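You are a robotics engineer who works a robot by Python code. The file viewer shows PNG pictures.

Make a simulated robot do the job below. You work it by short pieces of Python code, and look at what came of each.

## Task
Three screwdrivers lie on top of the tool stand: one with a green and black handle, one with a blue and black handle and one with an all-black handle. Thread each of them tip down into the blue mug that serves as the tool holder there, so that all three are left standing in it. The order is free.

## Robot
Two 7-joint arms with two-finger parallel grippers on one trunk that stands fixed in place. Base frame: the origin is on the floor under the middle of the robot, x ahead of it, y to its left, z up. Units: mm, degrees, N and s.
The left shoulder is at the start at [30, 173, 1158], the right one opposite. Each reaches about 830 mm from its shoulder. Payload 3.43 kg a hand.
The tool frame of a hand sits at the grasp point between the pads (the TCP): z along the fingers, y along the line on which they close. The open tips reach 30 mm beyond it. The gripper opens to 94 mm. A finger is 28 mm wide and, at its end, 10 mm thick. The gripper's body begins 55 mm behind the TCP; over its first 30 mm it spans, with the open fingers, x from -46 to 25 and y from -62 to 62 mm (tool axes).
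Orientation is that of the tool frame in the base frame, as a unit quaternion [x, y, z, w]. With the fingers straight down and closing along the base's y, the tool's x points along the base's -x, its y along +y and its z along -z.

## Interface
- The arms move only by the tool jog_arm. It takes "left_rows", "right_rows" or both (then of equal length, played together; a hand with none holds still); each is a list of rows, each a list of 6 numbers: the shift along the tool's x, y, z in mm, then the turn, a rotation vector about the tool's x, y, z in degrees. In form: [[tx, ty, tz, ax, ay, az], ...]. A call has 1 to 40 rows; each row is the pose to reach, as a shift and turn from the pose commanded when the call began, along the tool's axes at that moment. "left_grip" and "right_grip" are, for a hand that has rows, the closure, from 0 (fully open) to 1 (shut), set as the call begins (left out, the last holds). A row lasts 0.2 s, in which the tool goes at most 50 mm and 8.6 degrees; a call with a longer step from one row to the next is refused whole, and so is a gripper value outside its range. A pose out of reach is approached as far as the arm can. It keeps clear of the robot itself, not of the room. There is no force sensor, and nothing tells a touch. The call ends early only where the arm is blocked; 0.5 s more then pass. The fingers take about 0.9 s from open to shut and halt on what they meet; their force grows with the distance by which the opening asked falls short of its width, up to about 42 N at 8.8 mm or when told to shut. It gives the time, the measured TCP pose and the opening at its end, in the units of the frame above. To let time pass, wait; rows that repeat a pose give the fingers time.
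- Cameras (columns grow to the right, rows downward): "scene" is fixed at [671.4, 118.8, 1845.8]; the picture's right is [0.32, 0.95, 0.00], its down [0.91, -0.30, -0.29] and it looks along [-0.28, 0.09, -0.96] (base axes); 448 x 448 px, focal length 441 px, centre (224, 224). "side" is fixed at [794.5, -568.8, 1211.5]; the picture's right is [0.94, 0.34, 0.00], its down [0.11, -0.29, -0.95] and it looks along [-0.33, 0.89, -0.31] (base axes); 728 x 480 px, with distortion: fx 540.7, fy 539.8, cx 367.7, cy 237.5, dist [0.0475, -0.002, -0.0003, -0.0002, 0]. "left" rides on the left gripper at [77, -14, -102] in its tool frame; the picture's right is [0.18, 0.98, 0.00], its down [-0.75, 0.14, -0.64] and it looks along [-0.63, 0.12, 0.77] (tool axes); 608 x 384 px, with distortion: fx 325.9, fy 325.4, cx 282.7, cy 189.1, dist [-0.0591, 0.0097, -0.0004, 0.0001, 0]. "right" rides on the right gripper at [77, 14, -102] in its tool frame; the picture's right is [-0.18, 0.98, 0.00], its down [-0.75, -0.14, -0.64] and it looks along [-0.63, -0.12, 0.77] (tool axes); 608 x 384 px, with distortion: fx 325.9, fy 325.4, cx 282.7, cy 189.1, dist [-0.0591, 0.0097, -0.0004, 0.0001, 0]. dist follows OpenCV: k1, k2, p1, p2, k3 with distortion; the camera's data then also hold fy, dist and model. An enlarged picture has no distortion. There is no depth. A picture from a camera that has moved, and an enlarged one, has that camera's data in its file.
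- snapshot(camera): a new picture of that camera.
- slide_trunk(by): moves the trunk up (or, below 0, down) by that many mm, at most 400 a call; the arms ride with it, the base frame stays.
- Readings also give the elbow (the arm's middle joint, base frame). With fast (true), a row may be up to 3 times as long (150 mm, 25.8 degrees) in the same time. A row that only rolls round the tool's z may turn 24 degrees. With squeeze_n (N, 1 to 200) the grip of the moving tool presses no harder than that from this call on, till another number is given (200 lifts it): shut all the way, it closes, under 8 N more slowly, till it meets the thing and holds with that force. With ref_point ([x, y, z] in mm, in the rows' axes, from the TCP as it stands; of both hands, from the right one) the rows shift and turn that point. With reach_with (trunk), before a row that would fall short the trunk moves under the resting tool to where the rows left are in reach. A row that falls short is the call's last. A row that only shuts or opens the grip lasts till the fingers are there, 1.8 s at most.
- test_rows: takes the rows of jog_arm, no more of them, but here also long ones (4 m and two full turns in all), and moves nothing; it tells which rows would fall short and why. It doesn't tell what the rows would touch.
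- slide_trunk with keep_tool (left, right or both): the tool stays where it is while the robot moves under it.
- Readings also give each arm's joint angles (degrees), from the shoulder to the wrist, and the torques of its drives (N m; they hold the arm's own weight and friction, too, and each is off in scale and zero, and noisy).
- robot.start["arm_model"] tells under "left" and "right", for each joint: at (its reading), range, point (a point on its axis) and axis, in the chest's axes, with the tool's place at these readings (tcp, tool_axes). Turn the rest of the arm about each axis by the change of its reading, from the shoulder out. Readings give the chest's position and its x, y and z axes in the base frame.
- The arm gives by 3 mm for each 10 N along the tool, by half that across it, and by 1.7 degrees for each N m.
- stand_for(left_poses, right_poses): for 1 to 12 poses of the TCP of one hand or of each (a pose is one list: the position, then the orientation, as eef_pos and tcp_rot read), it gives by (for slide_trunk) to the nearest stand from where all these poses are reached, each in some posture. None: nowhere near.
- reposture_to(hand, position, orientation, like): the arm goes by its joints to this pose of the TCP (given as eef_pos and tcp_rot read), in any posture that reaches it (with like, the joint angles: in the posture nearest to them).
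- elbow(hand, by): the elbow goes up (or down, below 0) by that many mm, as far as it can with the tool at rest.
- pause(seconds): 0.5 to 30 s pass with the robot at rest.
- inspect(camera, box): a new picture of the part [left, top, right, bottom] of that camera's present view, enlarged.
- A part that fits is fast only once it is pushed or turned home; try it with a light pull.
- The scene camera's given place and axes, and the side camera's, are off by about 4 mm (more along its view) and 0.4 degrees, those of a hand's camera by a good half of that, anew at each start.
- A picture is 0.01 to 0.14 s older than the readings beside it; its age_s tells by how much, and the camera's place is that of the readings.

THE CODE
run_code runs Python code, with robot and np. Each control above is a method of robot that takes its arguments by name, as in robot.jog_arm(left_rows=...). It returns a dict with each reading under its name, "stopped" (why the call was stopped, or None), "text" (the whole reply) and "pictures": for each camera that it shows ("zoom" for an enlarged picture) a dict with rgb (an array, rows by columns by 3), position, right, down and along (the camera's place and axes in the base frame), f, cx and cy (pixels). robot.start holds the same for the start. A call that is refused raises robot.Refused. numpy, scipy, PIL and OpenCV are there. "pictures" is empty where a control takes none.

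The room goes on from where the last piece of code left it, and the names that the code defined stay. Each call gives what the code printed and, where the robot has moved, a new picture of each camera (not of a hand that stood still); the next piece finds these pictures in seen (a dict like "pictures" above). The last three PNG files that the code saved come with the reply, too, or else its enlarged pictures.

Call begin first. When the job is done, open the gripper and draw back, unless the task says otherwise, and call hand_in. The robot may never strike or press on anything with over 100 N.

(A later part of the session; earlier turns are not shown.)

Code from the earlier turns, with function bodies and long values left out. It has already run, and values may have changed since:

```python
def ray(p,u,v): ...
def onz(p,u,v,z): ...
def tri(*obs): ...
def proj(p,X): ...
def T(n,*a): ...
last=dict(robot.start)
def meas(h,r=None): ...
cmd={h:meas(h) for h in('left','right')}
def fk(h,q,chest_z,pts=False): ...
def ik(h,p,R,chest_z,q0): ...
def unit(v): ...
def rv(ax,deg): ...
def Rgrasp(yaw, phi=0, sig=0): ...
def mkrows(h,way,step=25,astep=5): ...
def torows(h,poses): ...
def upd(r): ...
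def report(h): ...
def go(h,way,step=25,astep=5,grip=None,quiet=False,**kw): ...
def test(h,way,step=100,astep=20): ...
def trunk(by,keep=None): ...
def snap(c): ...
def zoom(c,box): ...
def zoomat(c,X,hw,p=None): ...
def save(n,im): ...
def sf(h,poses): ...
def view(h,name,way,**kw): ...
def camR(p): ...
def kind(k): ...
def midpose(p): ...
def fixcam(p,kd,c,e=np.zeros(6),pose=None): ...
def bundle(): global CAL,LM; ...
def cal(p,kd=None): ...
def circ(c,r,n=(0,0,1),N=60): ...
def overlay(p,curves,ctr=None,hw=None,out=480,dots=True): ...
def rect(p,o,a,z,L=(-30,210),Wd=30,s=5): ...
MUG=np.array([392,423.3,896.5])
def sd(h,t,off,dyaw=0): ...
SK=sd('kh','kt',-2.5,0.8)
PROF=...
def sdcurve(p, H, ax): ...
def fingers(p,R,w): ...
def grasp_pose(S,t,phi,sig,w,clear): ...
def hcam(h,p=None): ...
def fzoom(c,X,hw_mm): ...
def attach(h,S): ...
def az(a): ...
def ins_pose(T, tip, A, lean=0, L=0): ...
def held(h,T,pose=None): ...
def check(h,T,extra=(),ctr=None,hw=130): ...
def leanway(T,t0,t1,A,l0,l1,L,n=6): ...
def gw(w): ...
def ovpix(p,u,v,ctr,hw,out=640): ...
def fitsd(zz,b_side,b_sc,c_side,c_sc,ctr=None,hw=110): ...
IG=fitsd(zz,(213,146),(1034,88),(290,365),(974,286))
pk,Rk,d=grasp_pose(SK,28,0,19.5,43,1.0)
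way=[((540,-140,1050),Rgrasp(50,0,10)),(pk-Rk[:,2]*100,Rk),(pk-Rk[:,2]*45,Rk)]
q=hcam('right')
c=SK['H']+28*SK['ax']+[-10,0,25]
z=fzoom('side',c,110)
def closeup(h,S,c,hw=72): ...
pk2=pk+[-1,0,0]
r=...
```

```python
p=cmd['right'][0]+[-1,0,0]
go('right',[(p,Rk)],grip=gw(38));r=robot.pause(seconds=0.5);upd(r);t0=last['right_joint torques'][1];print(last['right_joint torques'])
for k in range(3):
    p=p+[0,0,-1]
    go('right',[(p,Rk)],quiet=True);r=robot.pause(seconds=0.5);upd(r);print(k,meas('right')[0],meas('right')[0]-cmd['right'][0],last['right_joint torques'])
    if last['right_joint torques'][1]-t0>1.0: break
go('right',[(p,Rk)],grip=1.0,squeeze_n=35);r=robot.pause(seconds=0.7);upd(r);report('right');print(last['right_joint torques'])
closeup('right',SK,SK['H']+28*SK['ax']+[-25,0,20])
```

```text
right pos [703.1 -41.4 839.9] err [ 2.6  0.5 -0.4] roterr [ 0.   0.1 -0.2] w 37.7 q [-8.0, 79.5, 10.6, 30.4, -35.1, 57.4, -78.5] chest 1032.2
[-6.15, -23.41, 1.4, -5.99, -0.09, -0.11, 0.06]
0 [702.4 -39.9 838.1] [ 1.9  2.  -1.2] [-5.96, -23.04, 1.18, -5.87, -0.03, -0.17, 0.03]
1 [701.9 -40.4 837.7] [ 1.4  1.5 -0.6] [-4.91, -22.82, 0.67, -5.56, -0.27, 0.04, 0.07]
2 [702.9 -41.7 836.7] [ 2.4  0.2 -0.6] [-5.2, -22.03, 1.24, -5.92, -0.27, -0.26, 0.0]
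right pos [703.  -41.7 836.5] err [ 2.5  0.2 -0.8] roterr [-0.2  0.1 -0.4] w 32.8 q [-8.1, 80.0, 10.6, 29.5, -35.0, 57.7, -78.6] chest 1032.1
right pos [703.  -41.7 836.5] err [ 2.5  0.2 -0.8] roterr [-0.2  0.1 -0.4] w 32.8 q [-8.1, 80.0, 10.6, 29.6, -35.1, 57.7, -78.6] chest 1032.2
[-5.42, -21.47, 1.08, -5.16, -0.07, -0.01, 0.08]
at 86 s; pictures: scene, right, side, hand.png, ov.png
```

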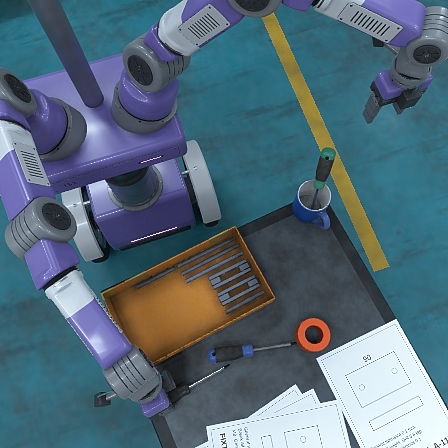

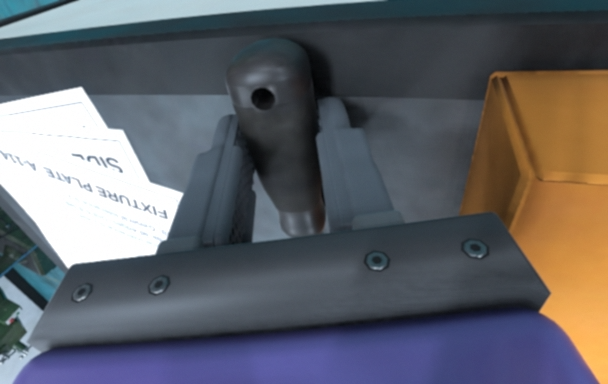

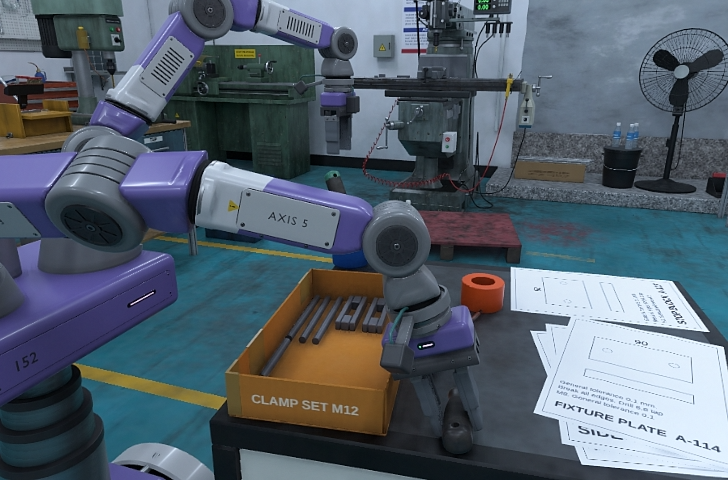

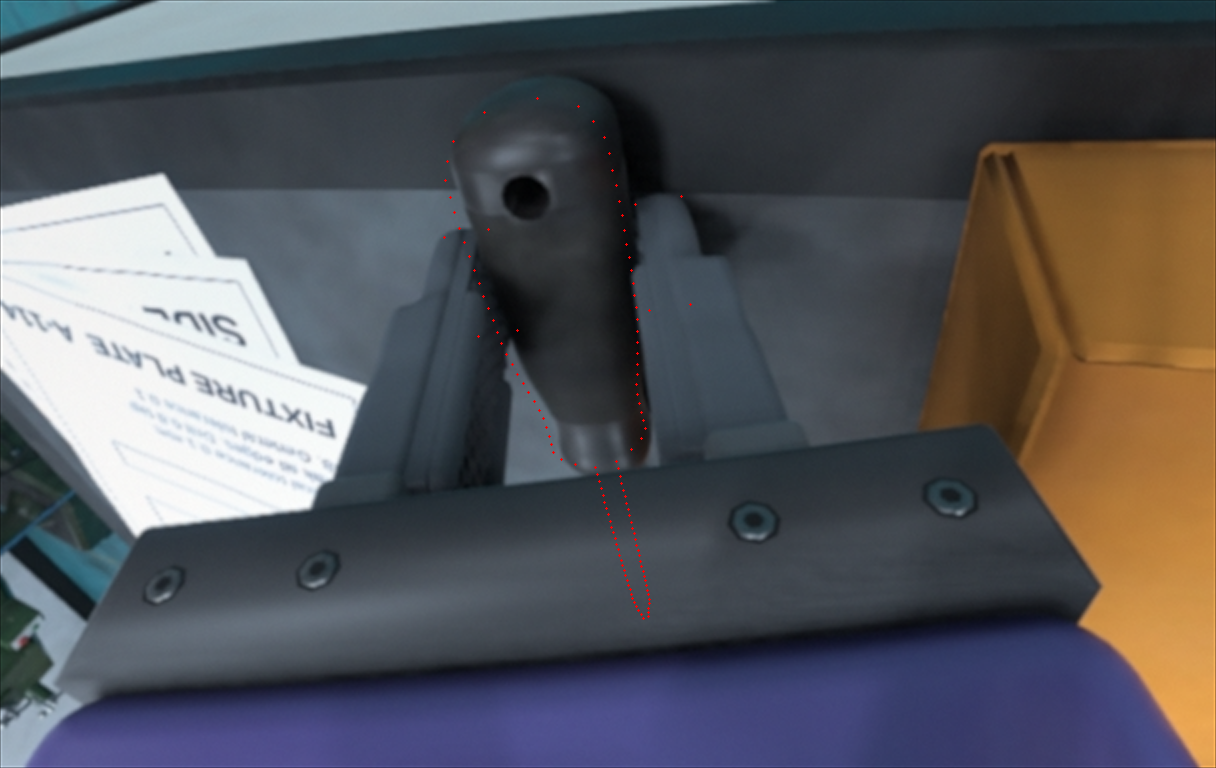

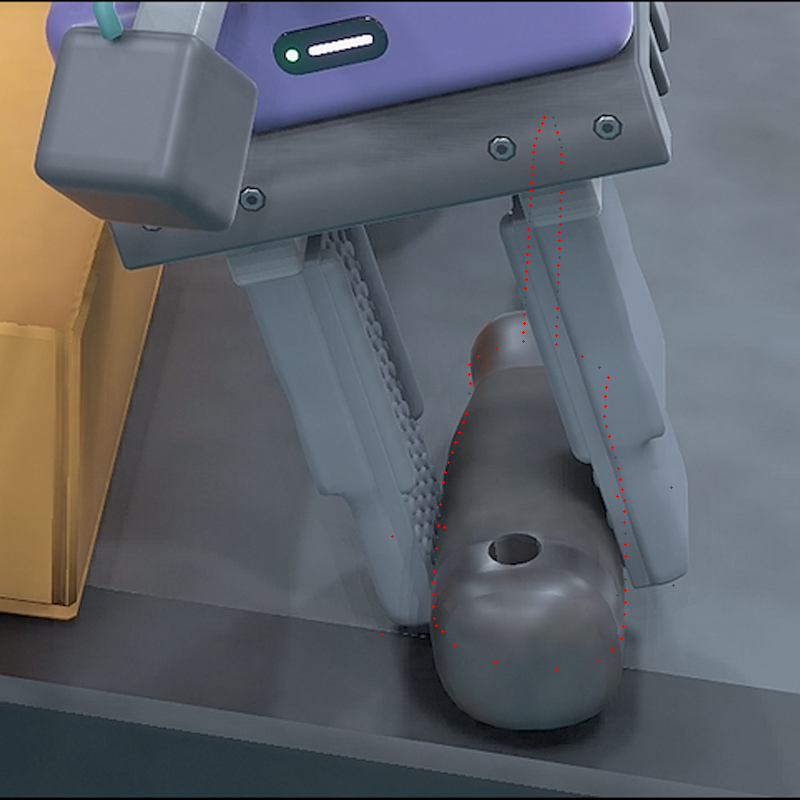

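```python
TK=attach('right',SK);print(TK['H'],np.round(TK['ax'],3))
p=cmd['right'][0]
go('right',[(p+[0,0,12],Rk),(p+[-2,0,45],Rk)],step=5)
S=held('right',TK)
closeup('right',S,S['H']+28*S['ax']+[-25,0,0])
```

```text
[28.1  0.  20.1] [-1.   0.   0.1]
right pos [700.9 -42.  882. ] err [ 2.4 -0.1 -0.3] roterr [-0.2  0.1 -0.4] w 32.8 q [-9.4, 76.3, 10.9, 29.3, -34.4, 61.8, -79.1] chest 1032.2
at 88 s; pictures: scene, right, side, hand.png, ov.png
```

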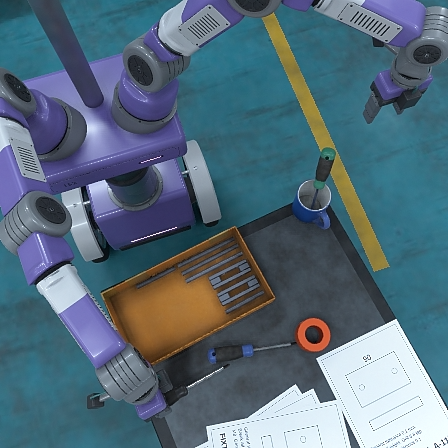

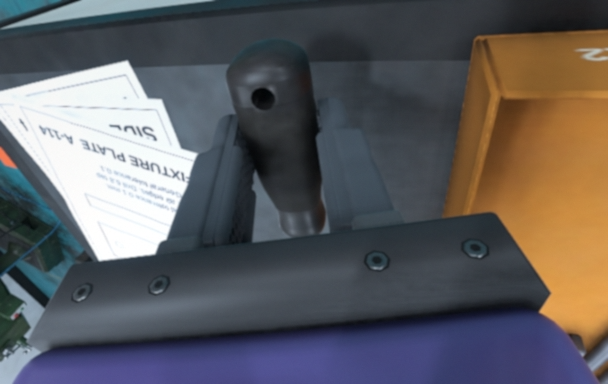

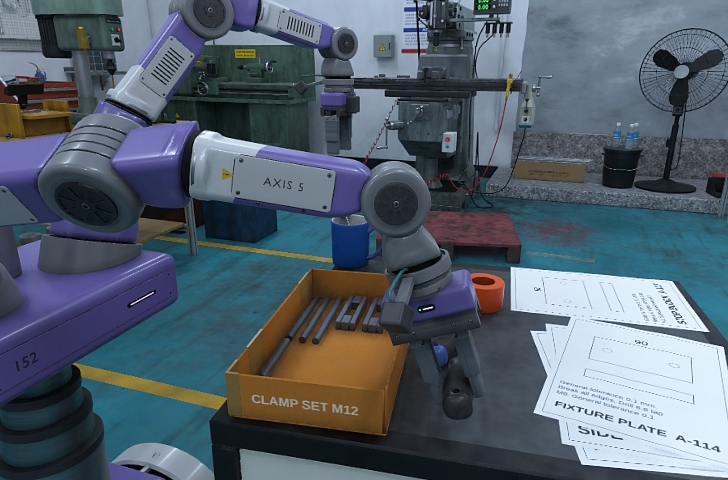

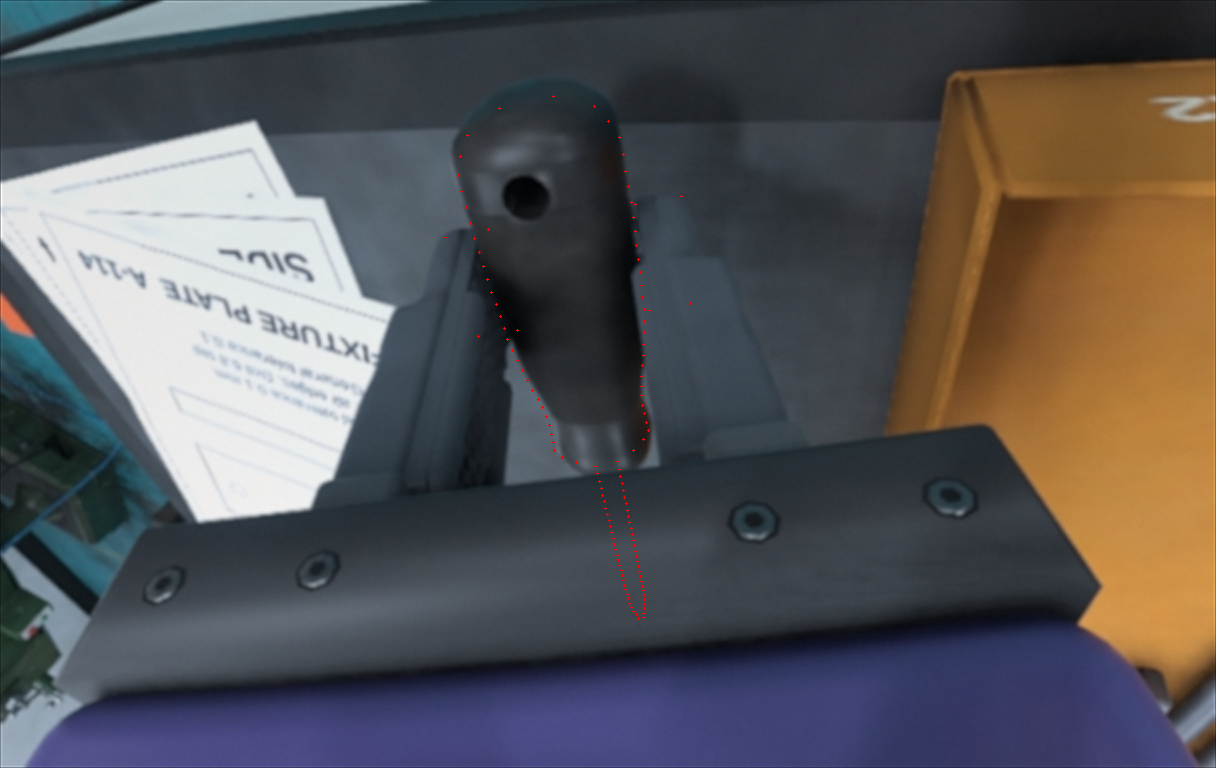

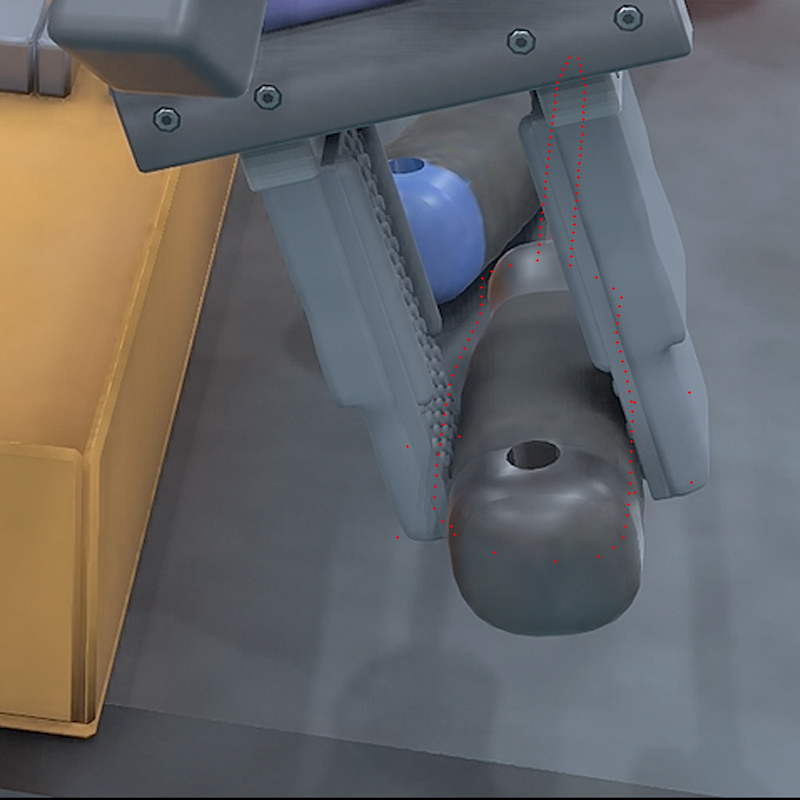

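```python
p=cmd['right'][0]
go('right',[(p+[-15,0,60],Rk),(p+[-90,10,170],Rk)],step=15)
PT=np.array(PROF,float)
TT=np.arange(-10,189.1,1.5);RR=np.interp(TT,PT[:,0],PT[:,1])
def sdpts(S): return S['H']+TT[:,None]*S['ax']
def clr_sd(S1,S2):
    a,b=sdpts(S1),sdpts(S2)
    # discs along axis approximated by rings
    n=unit(np.cross(S1['ax'],[.3,.5,.1]));m=np.cross(S1['ax'],n);th=np.linspace(0,2*np.pi,16,endpoint=False)
    pts=(a[:,None]+RR[:,None,None]*(np.cos(th)[:,None]*n+np.sin(th)[:,None]*m)).reshape(-1,3)
    return dist_sd(pts,S2).min()
def dist_sd(pts,S):
    d=pts-S['H'];t=d@S['ax'];r=np.linalg.norm(d-t[:,None]*S['ax'],axis=1)
    D=np.sqrt((t[:,None]-TT)**2+np.maximum(r[:,None]-RR,0)**2).min(1)
    ins=(t>-14)&(t<189)&(r<np.interp(t,PT[:,0],PT[:,1]))
    return np.where(ins,r-np.interp(t,PT[:,0],PT[:,1]),D)
def mugpts():
    return np.vstack([circ(MUG,36,N=90),circ(MUG,39.5,N=90)])
def clr_mug(S): return dist_sd(mugpts(),S).min()
def mkS(tip,lean,L):
    u=az(L)*np.sin(np.radians(lean))+np.array([0,0,np.cos(np.radians(lean))]);return dict(H=np.array(tip)+189*u,ax=-u)
def box(x,y,z,s=7):
    g=np.stack(np.meshgrid(*[np.linspace(a,b,max(2,int((b-a)/s)+1)) for a,b in(x,y,z)]),-1).reshape(-1,3)
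    k=np.zeros(len(g),bool)
    for i,(a,b) in enumerate((x,y,z)):k|=np.isclose(g[:,i],a)|np.isclose(g[:,i],b)
    return g[k]
def gpts(w):
    return np.vstack([box((-14,14),(w/2,w/2+11),(5,30),5),box((-14,14),(-w/2-11,-w/2),(5,30),5),box((-15,15),(w/2,w/2+17),(-55,5),5),box((-15,15),(-w/2-17,-w/2),(-55,5),5),
      box((-27,27),(-64,64),(-105,-55),9),box((-48,-25),(-25,25),(-95,-55),9),box((55,105),(-32,32),(-135,-85),12)])
def clr_grip(pose,w,others):
    X=pose[0]+gpts(w)@pose[1].T
    d=X-MUG;r=np.hypot(d[:,0],d[:,1]);dm=np.hypot(np.maximum(r-40,0),np.maximum(d[:,2],0)).min()
    return [round(dm,1)]+[round(dist_sd(X,S).min(),1) for S in others]
print('green rim',clr_mug(IG))
M0=np.array([MUG[0],MUG[1],0])
for L in(20,35,50):
  for off in(-10,-6,0,6,10,14):
    for rho in(27,):
        tip=M0-rho*az(L)+off*az(L+90)+[0,0,813]
        lean=max(l for l in np.arange(10,36,.5) if clr_mug(mkS(tip,l,L))>2.5)
        S=mkS(tip,lean,L);print(L,off,rho,lean,round(clr_sd(S,IG),1),clr_grip(ins_pose(TK,tip,58,lean,L),56,[IG]))
```

```text
right pos [ 610.3  -32.  1052.9] err [ 1.8 -0.1  0.6] roterr [-0.2  0.1 -0.2] w 32.8 q [-15.5, 45.7, 10.9, 60.3, -33.2, 65.8, -68.8] chest 1032.1
green rim 0.94000566111606
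20 -10 27 28.5 7.1 [np.float64(44.7), np.float64(28.7)]
20 -6 27 29.0 3.4 [np.float64(43.7), np.float64(27.5)]
20 0 27 29.0 -1.9 [np.float64(42.6), np.float64(24.7)]
20 6 27 29.0 -2.9 [np.float64(41.8), np.float64(22.0)]
20 10 27 28.5 -2.3 [np.float64(41.5), np.float64(19.3)]
20 14 27 28.0 0.9 [np.float64(41.4), np.float64(16.5)]
35 -10 27 28.5 5.8 [np.float64(45.6), np.float64(21.1)]
35 -6 27 29.0 2.3 [np.float64(44.4), np.float64(19.3)]
35 0 27 29.5 -2.7 [np.float64(43.0), np.float64(16.3)]
35 6 27 29.0 -2.8 [np.float64(42.0), np.float64(11.9)]
35 10 27 28.5 -2.7 [np.float64(41.7), np.float64(8.7)]
35 14 27 28.0 0.2 [np.float64(41.5), np.float64(5.6)]
50 -10 27 28.5 4.3 [np.float64(44.5), np.float64(11.0)]
50 -6 27 29.0 1.1 [np.float64(44.6), np.float64(8.3)]
50 0 27 29.0 -3.0 [np.float64(43.9), np.float64(3.9)]
50 6 27 29.0 -2.9 [np.float64(42.9), np.float64(-0.7)]
50 10 27 28.5 -3.0 [np.float64(42.6), np.float64(-4.2)]
50 14 27 28.0 -0.7 [np.float64(42.6), np.float64(-7.6)]
at 91 s; pictures: scene, right, side
```

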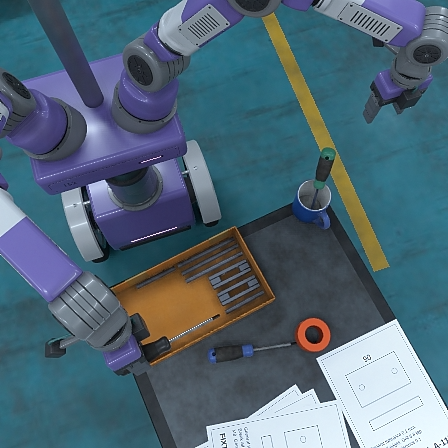

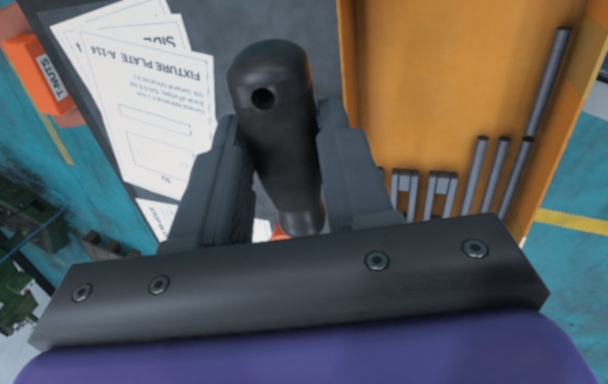

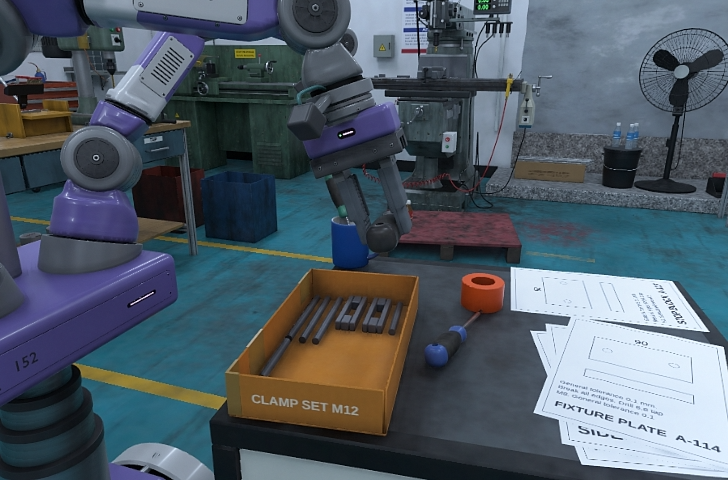

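```python
trunk(130,'right');report('right')
LK=28;AK=66;leanK=28
tipK=M0-26*az(LK)-9*az(LK+90)+[0,0,813.5]
SKf=mkS(tipK,leanK,LK)
def entry(T,tip,A,lean,L,s,l2=None):
    S=mkS(tip,lean,L);return ins_pose(T,np.array(tip)-S['ax']*s,A,lean if l2 is None else l2,L)
wayK=[entry(TK,tipK,AK,leanK,LK,s,l) for s,l in((120,18),(90,20),(60,23),(30,26),(0,28))]
mid=ins_pose(TK,[500,270,950],62,25,200)
full=[mid,(wayK[0][0]+[0,0,15],wayK[0][1])]+wayK
test('right',full+[(wayK[-1][0]-wayK[-1][1][:,2]*70,wayK[-1][1])],step=60,astep=12)
for pose in mkrows('right',full,40,10):
    S=held('right',TK,pose);print(pose[0],S['H']+189*S['ax'],round(clr_mug(S),1),round(clr_sd(S,IG),1),*clr_grip(pose,33,[IG]))
```

```text
right pos [ 611.9  -31.3 1050.3] err [ 3.4  0.6 -2. ] roterr [-0.2  0.1 -0.4] w 32.8 q [-11.5, 51.0, 8.6, 74.0, -38.9, 47.3, -61.6] chest 1158.2
every row is in reach
[ 597.2  -15.7 1054.6] [ 570.6  140.4 1013.2] 317.9 362.2 432.7 472.8
[ 585.8    0.6 1057. ] [ 551.3  151.1 1002.9] 296.4 340.8 413.5 453.3
[ 574.4   16.8 1059.4] [534.3 160.4 992. ] 277.4 321.9 395.9 435.4
[ 563.1   33.  1061.7] [519.7 168.5 981. ] 260.5 305.4 378.8 414.4
[ 551.7   49.3 1064.1] [507.6 175.8 970.2] 245.8 291.1 359.6 393.4
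[ 540.4   65.5 1066.5] [498.1 182.3 960. ] 233.2 279.0 341.4 374.2
[ 529.    81.7 1068.8] [491.  188.4 950.8] 222.4 268.1 324.7 356.7
[ 517.7   98.  1071.2] [486.3 194.4 942.8] 213.2 258.1 309.5 340.7
[ 506.3  114.2 1073.6] [483.7 200.6 936.5] 205.2 249.3 295.8 321.6
[ 495.   130.5 1075.9] [483.1 207.2 931.9] 197.9 241.4 283.3 304.6
[ 483.6  146.7 1078.3] [484.1 214.6 929.4] 191.1 234.2 271.8 289.6
[ 472.2  162.9 1080.7] [486.4 222.9 929.1] 184.3 227.5 259.0 276.4
[ 460.9  179.2 1083. ] [489.5 232.4 931. ] 177.5 221.2 247.6 265.0
[ 449.5  195.4 1085.4] [493.1 243.4 935.2] 170.5 215.2 237.2 253.3
[ 438.2  211.6 1087.8] [496.7 255.9 941.5] 163.5 209.4 226.2 235.1
[ 426.8  227.9 1090.1] [500. 270. 950.] 156.5 202.1 215.6 217.6
[ 432.2  262.2 1090.8] [488.4 297.7 941.3] 126.1 172.2 199.3 192.1
[ 437.6  296.5 1091.4] [475.9 324.8 934.9] 97.0 143.1 187.6 169.2
[ 443.   330.8 1092. ] [462.8 351.4 931. ] 69.9 114.7 174.7 150.1
[ 448.4  365.1 1092.7] [449.5 377.6 929.6] 47.3 87.5 167.6 136.4
[ 453.8  399.3 1093.3] [436.1 403.7 930.7] 36.1 63.0 167.3 128.2
[ 459.1  433.6 1094. ] [423.  429.6 934.5] 38.7 44.9 169.2 122.4
[ 459.1  433.6 1079. ] [423.  429.6 919.5] 23.8 38.8 154.5 110.7
[ 451.6  429.6 1051.2] [410.6 423.  893. ] 13.1 25.3 128.7 90.4
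[ 446.4  426.9 1022.4] [398.1 416.4 866.5] 14.2 8.1 103.4 71.8
[441.1 424.1 993.2] [385.7 409.8 840. ] 13.3 6.1 73.9 53.4
[433.4 420.  964.7] [373.3 403.1 813.5] 4.1 5.5 43.4 34.6
at 94 s; pictures: scene, left, side
```

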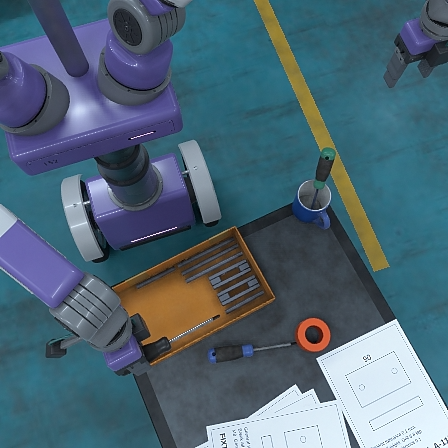

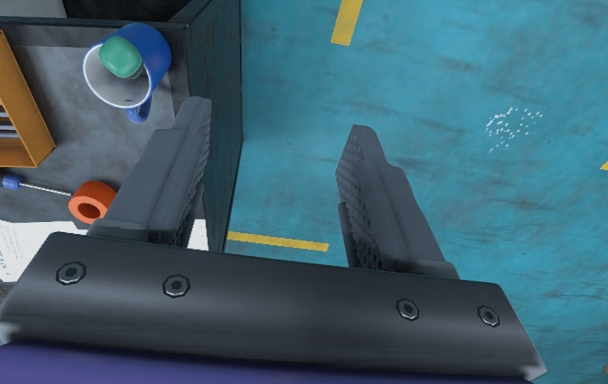

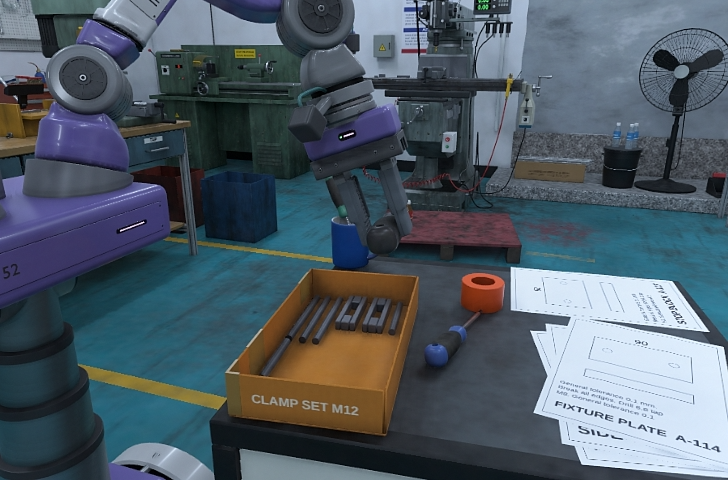

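```python
cmd['right']=(cmd['right'][0]+[2.2,0,-0.6],cmd['right'][1])
mid=ins_pose(TK,[490,270,945],62,15,40)
full=[mid,(wayK[0][0]+[0,0,15],wayK[0][1]),wayK[0]]
print(min((lambda S:(S['H']+189*S['ax'])[2])(held('right',TK,pose)) for pose in mkrows('right',full,20,5)))
r=test('right',full+wayK[1:]+[(wayK[-1][0]-wayK[-1][1][:,2]*70,wayK[-1][1])],step=60,astep=12)
assert 'every row' in r['text']
go('right',full,step=18,astep=3.5)
r=robot.pause(seconds=0.5);upd(r);report('right');print(last['right_joint torques'])
zz=check('right',TK,extra=[IG],ctr=MUG+[20,0,60],hw=130)
```

```text
919.4537111430714
every row is in reach
right pos [ 460.9  434.1 1078.4] err [ 1.8  0.5 -0.6] roterr [-0.1  0.  -0.3] w 32.2 q [-21.8, 87.9, 52.0, 67.2, -147.3, 15.7, -90.5] chest 1159.6
right pos [ 460.5  434.1 1078.6] err [ 1.4  0.5 -0.4] roterr [-0.2  0.1 -0.3] w 32.2 q [-21.8, 87.8, 51.9, 67.3, -147.2, 15.6, -90.5] chest 1159.6
[-4.68, -22.52, 5.46, -2.12, -0.32, -0.09, 0.08]
at 105 s; pictures: scene, right, side, ov.png
```

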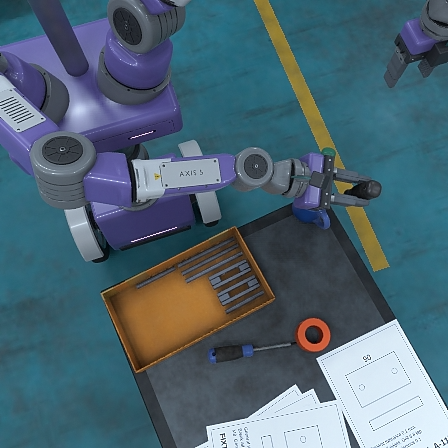

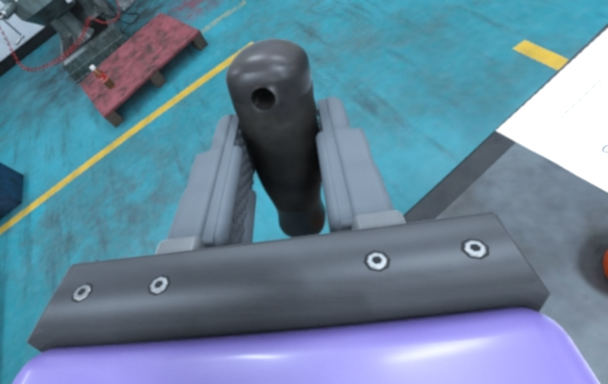

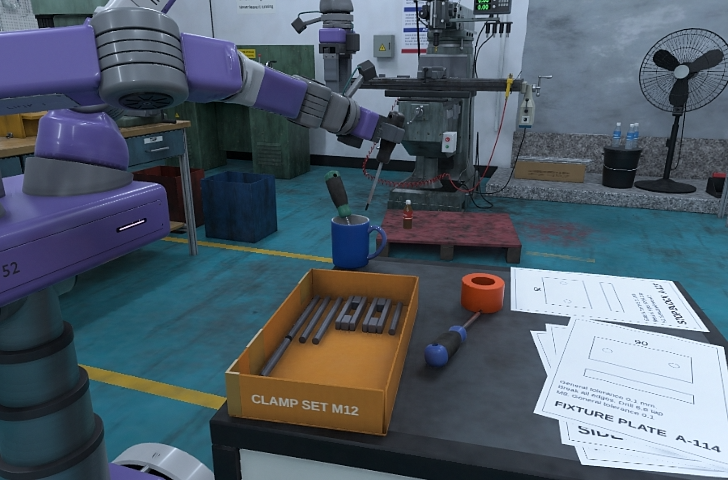

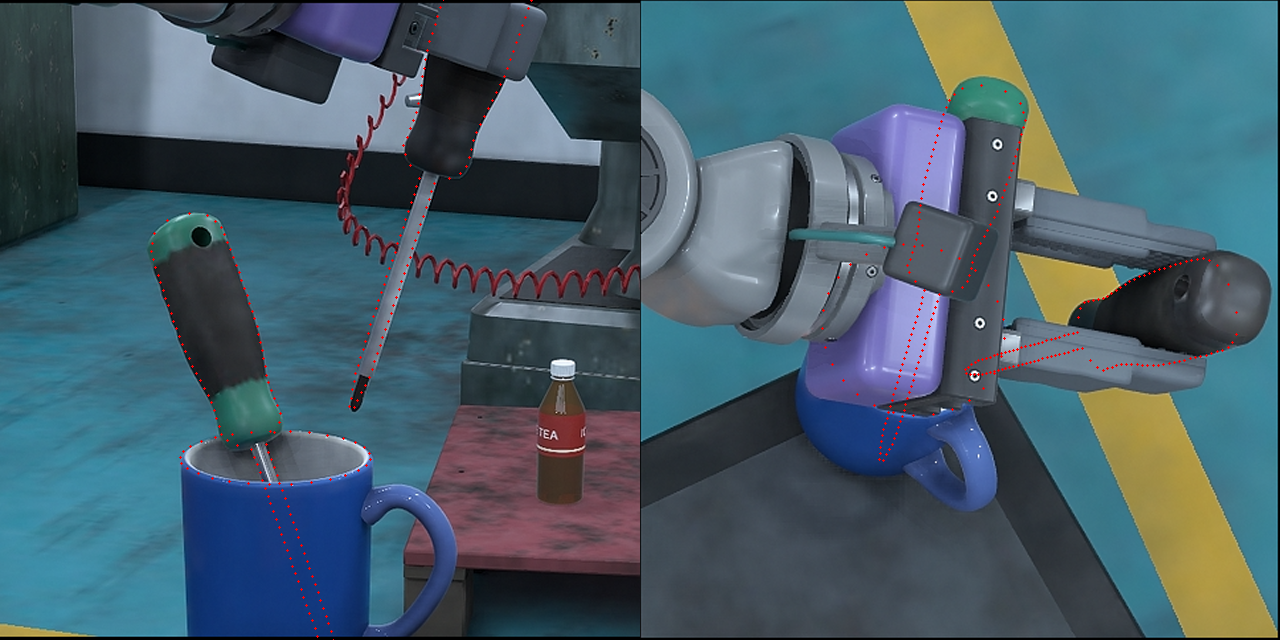

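```python
go('right',wayK[1:3],step=6,astep=1.5)
r=robot.pause(seconds=0.5);upd(r);report('right');print(last['right_joint torques'])
def check3(h,T,extra,ctr=None,hw=110,oh='left'):
    ctr=MUG+[0,0,30] if ctr is None else ctr
    out=check(h,T,extra,ctr,hw)
    q=hcam(oh);d=(ctr-q['position'])@q['along']
    z=hcam(oh,zoomat(oh,ctr,max(hw*1.6*q['f']/d,52),q))
    cur=[circ(MUG,39.5,N=30)]+[sdcurve(z,S['H'],S['ax']) for S in list(extra)+([held(h,T)] if T else [])]
    save('hand',overlay(z,cur,ctr,hw,700));out[oh]=z;return out
zz=check3('right',TK,[IG])
```

```text
right pos [ 449.   427.8 1023.3] err [2.6 0.9 0.9] roterr [ 0.1 -0.1 -0.4] w 32.2 q [-18.9, 93.5, 53.2, 68.7, -148.5, 17.1, -91.6] chest 1163.4
right pos [ 449.1  427.8 1023.5] err [2.7 0.9 1.1] roterr [ 0.1 -0.1 -0.4] w 32.2 q [-18.9, 93.4, 53.1, 68.7, -148.5, 17.1, -91.6] chest 1163.4
[-4.67, -21.62, 5.55, -1.62, -0.33, -0.17, 0.09]
at 108 s; pictures: scene, right, side, ov.png, hand.png
```

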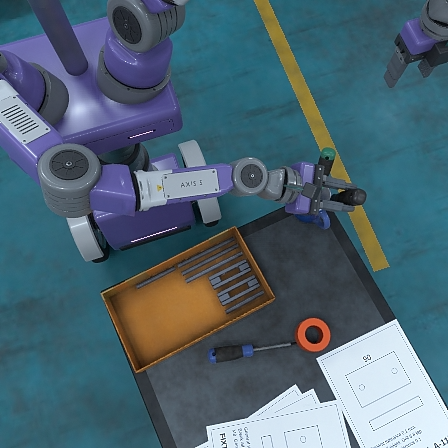

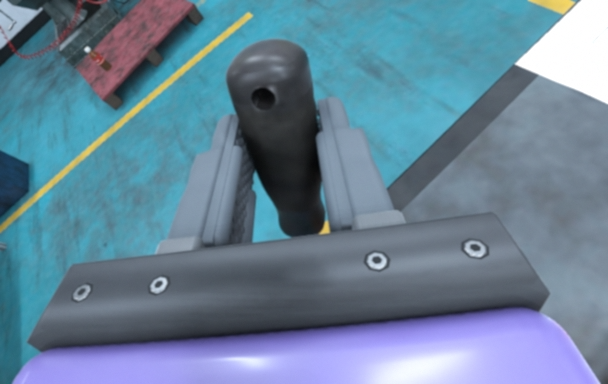

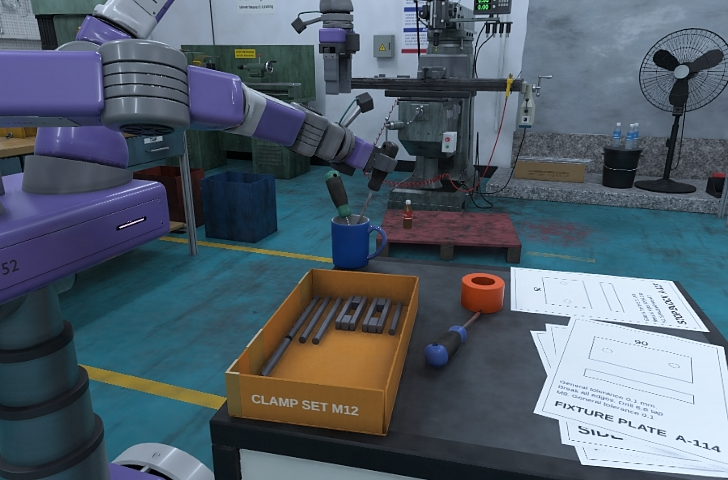

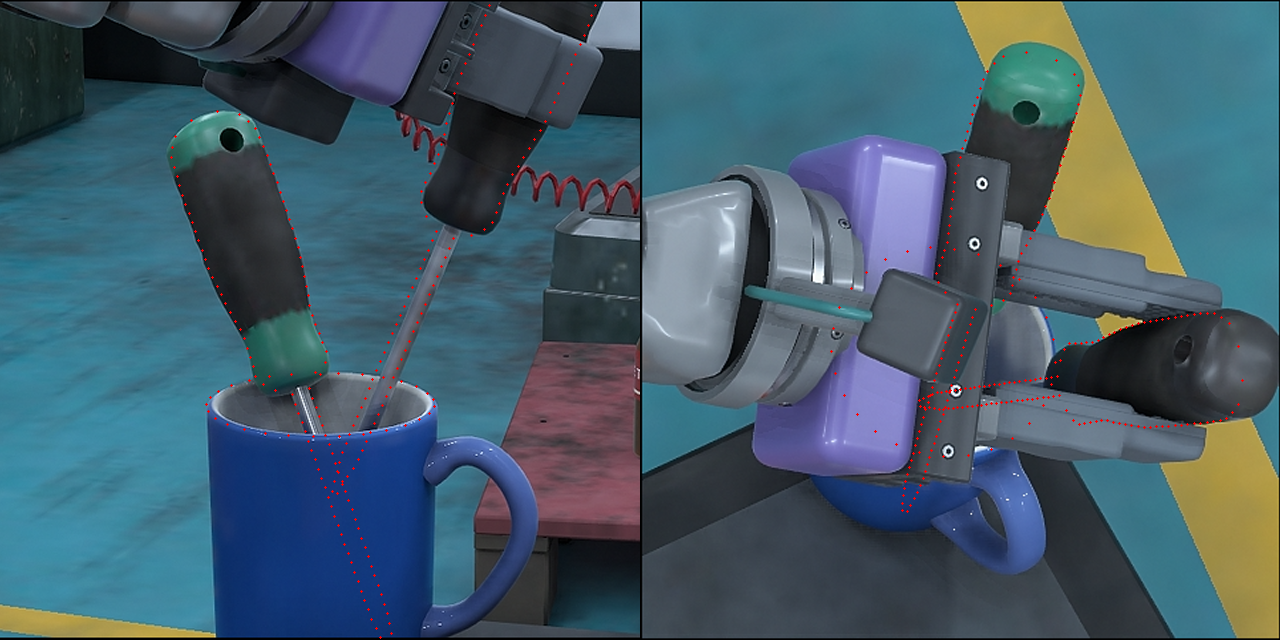

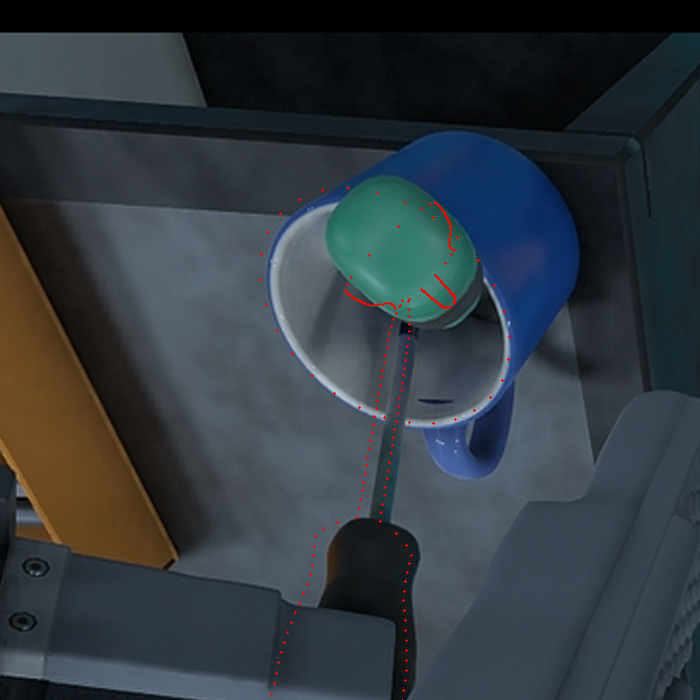

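```python
cmd['right']=(cmd['right'][0]+[2.4,0.8,0.6],cmd['right'][1]);cmd['left']=meas('left')
go('right',[wayK[3],entry(TK,tipK,AK,leanK,LK,5,27.5)],step=5,astep=1.2)
r=robot.pause(seconds=0.5);upd(r);report('right');print(last['right_joint torques'])
zz=check3('right',TK,[IG])
```

```text
right pos [433.5 419.6 970. ] err [-0.8 -0.8  0.4] roterr [ 0.2 -0.2 -0.4] w 32.2 q [-17.2, 97.9, 52.3, 69.4, -150.0, 17.6, -90.3] chest 1163.4
right pos [433.6 419.6 970.1] err [-0.7 -0.8  0.5] roterr [ 0.1 -0.1 -0.4] w 32.2 q [-17.2, 97.9, 52.3, 69.4, -150.0, 17.6, -90.3] chest 1163.4
[-4.57, -20.97, 5.61, -0.92, -0.32, -0.24, 0.1]
at 111 s; pictures: scene, right, side, ov.png, hand.png
```

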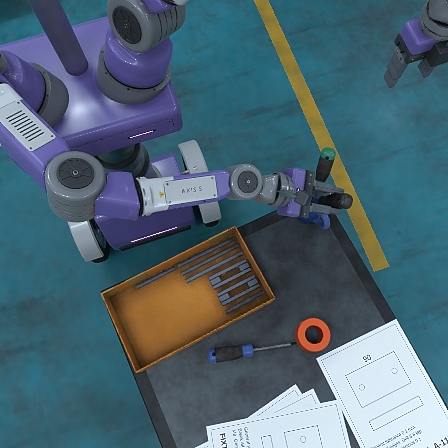

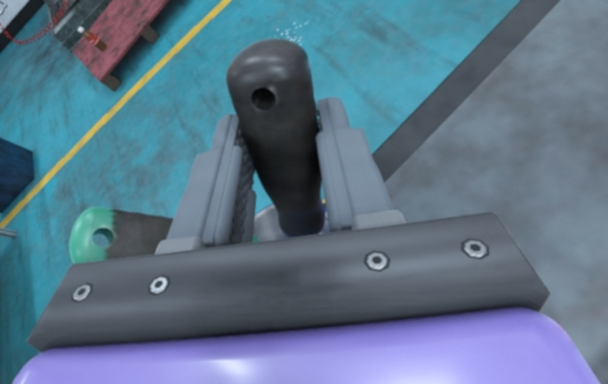

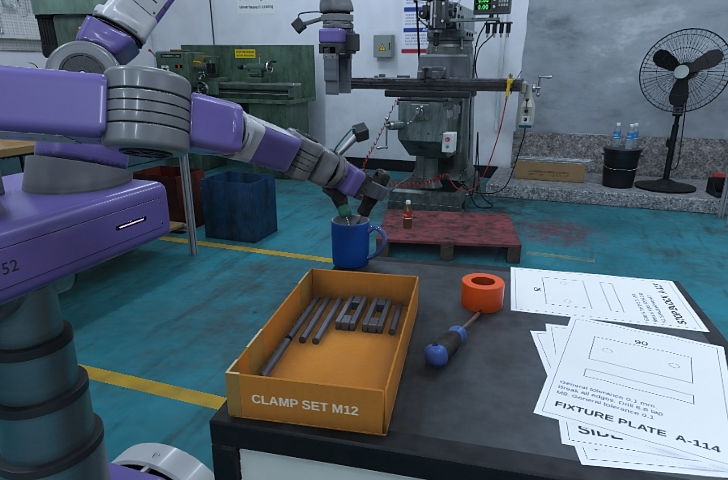

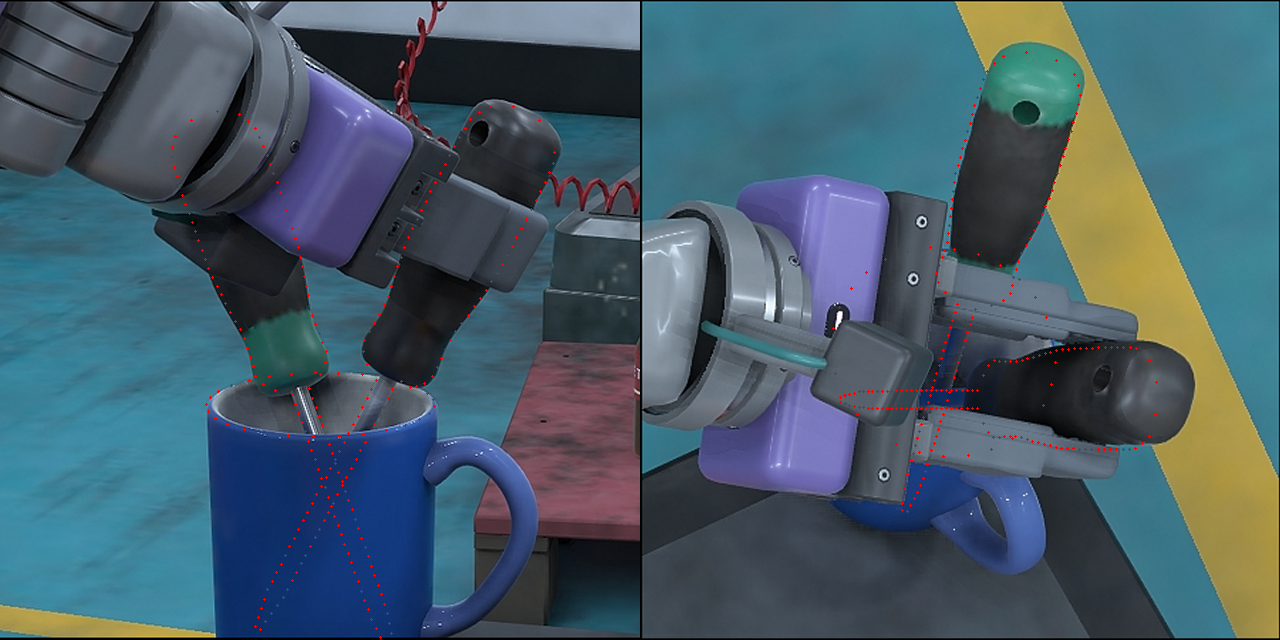

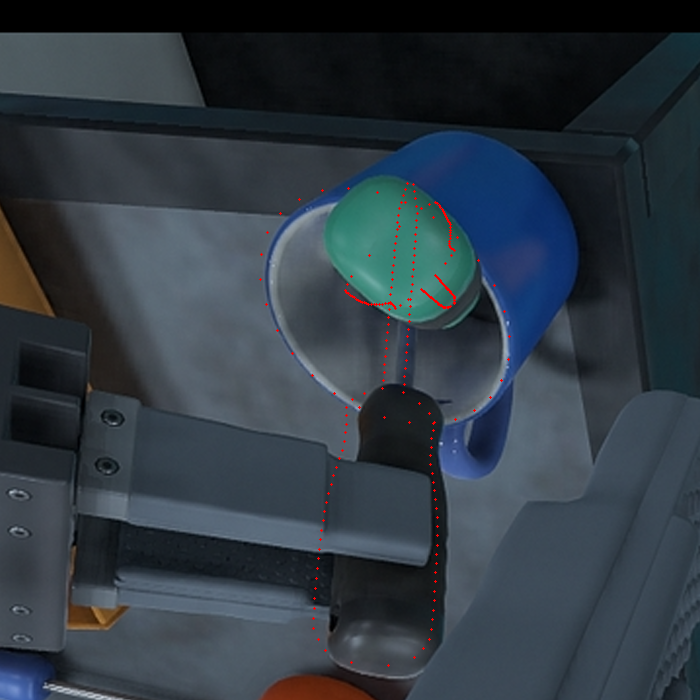

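```python
t0=last['right_joint torques'][1]
for s in(2,0,-1.5):
    go('right',[entry(TK,tipK,AK,leanK,LK,s,28)],step=1.5,quiet=True)
    r=robot.pause(seconds=0.5);upd(r);print(s,meas('right')[0]-cmd['right'][0],last['right_joint torques'])
    if last['right_joint torques'][1]-t0>1.2:break
for w in(37,44,56): go('right',[cmd['right']],grip=gw(w))
r=robot.pause(seconds=1.5);upd(r)
zz=check3('right',TK,[IG])
```

```text
2 [-2.  -0.4  0.1] [-4.42, -20.12, 5.55, -1.05, -0.31, -0.17, 0.06]
0 [-0.  -0.3  0.2] [-4.5, -20.79, 6.04, -0.68, -0.28, -0.18, 0.03]
-1.5 [-1.  -0.1  0. ] [-4.3, -21.01, 5.71, -1.23, -0.33, -0.2, 0.07]
right pos [431.8 419.6 963.6] err [-1.  -0.   0.2] roterr [-0.   0.1 -0.3] w 37.5 q [-17.2, 98.3, 52.0, 69.5, -149.9, 17.6, -90.1] chest 1163.4
right pos [431.8 419.6 963.6] err [-1.  -0.   0.2] roterr [-0.   0.1 -0.3] w 44.4 q [-17.2, 98.3, 52.0, 69.5, -149.9, 17.6, -90.1] chest 1163.4
right pos [431.8 419.6 963.6] err [-1.  -0.   0.2] roterr [-0.   0.1 -0.3] w 56.2 q [-17.2, 98.3, 52.0, 69.5, -149.9, 17.6, -90.1] chest 1163.4
at 118 s; pictures: scene, right, side, ov.png, hand.png
```

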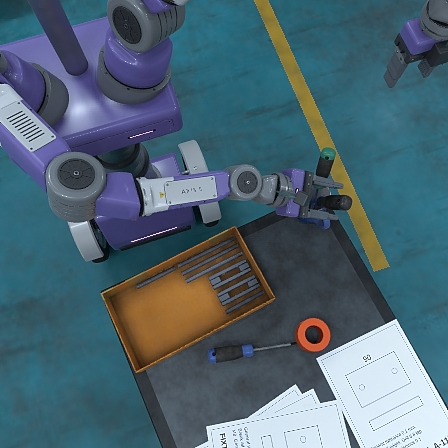

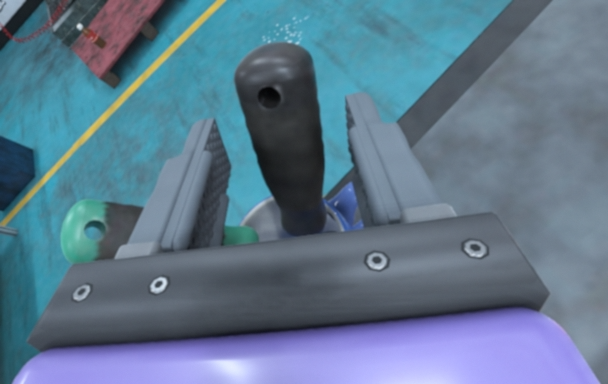

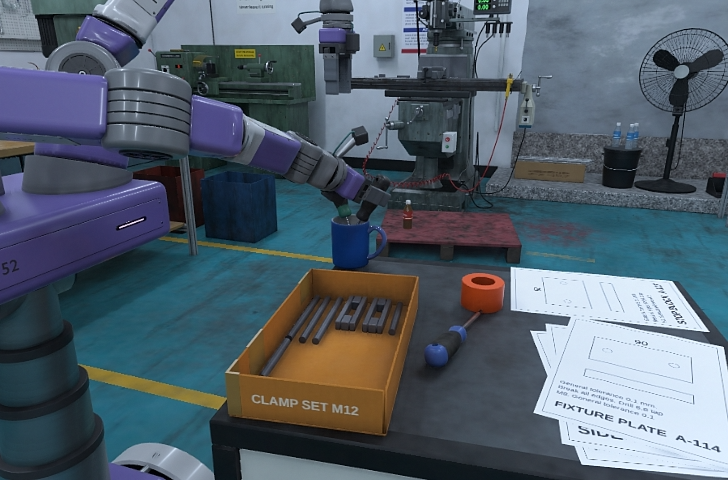

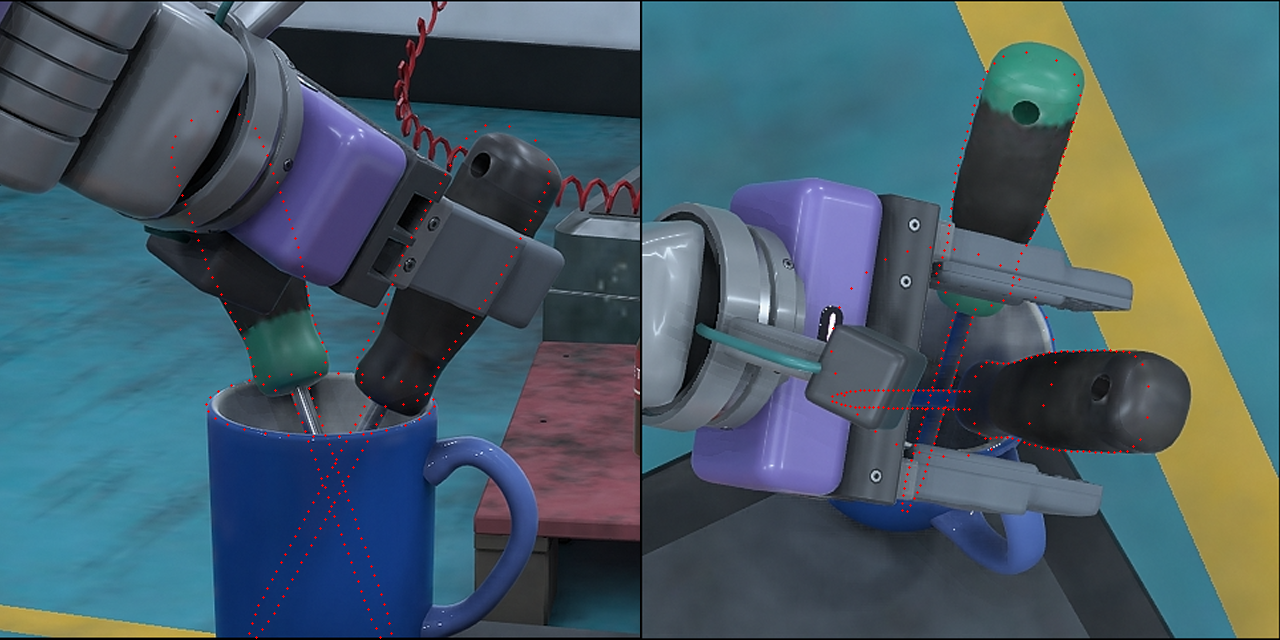

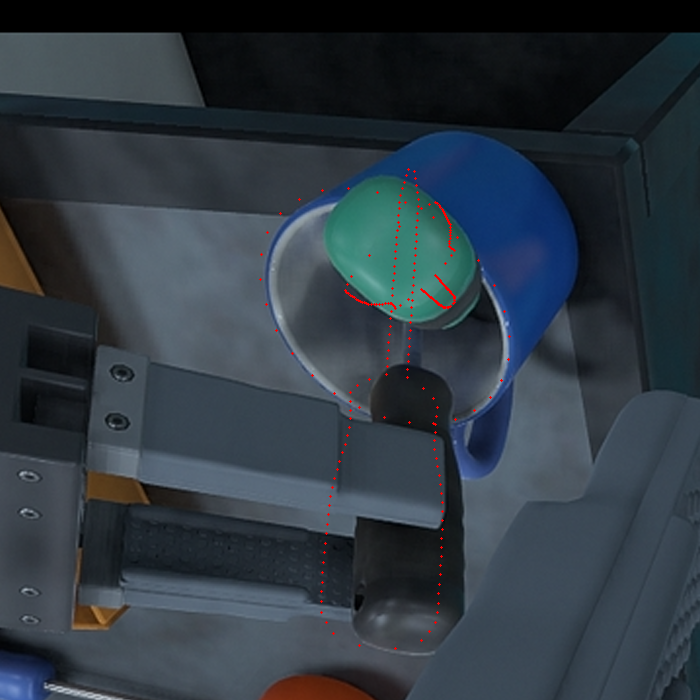

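```python
p,R=cmd['right'];IK0=held('right',TK)
w1=[(p-R[:,2]*45+[0,0,8],R),(p-R[:,2]*90+[0,0,50],R)]
print([[float(x) for x in clr_grip(pose,56,[IG,IK0])] for pose in mkrows('right',w1,12,5)])
w2=[((440,200,1120),R),((470,-40,1150),Rgrasp(30,30,0)),((430,-280,1200),Rgrasp(0,0,0))]
r=test('right',w1+w2,step=60,astep=12);assert 'every row' in r['text']
go('right',w1,step=10)
go('right',w2,step=30,astep=5)
cmd['left']=meas('left')
zz=check3('right',None,[])
```

```text
[[46.7, 28.7, 11.4], [50.4, 30.8, 12.7], [54.8, 32.9, 16.8], [59.9, 36.5, 22.9], [65.3, 41.4, 30.3], [74.0, 47.8, 37.0], [82.9, 54.5, 44.5], [91.9, 61.5, 52.3], [101.0, 68.8, 60.4], [110.3, 76.3, 68.7], [119.6, 84.1, 77.2], [129.1, 92.4, 85.8]]
right hand would fall short: row 18, 19, 20, 21, 22, 23, 24, 25, 26 (row 18: joint 5, 7 at its end (1 is at the shoulder); short by 3.0 mm and 2.0 degrees; another posture of the arm reaches the last pose; with reach_with the robot looks for a place from which the rows are in reach)
Traceback (most recent call last):
  File "code31", line 6, in <module>
    r=test('right',w1+w2,step=60,astep=12);assert 'every row' in r['text']
                                                  ^^^^^^^^^^^^^^^^^^^^^^^^
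AssertionError
at 118 s; pictures: scene, side
```

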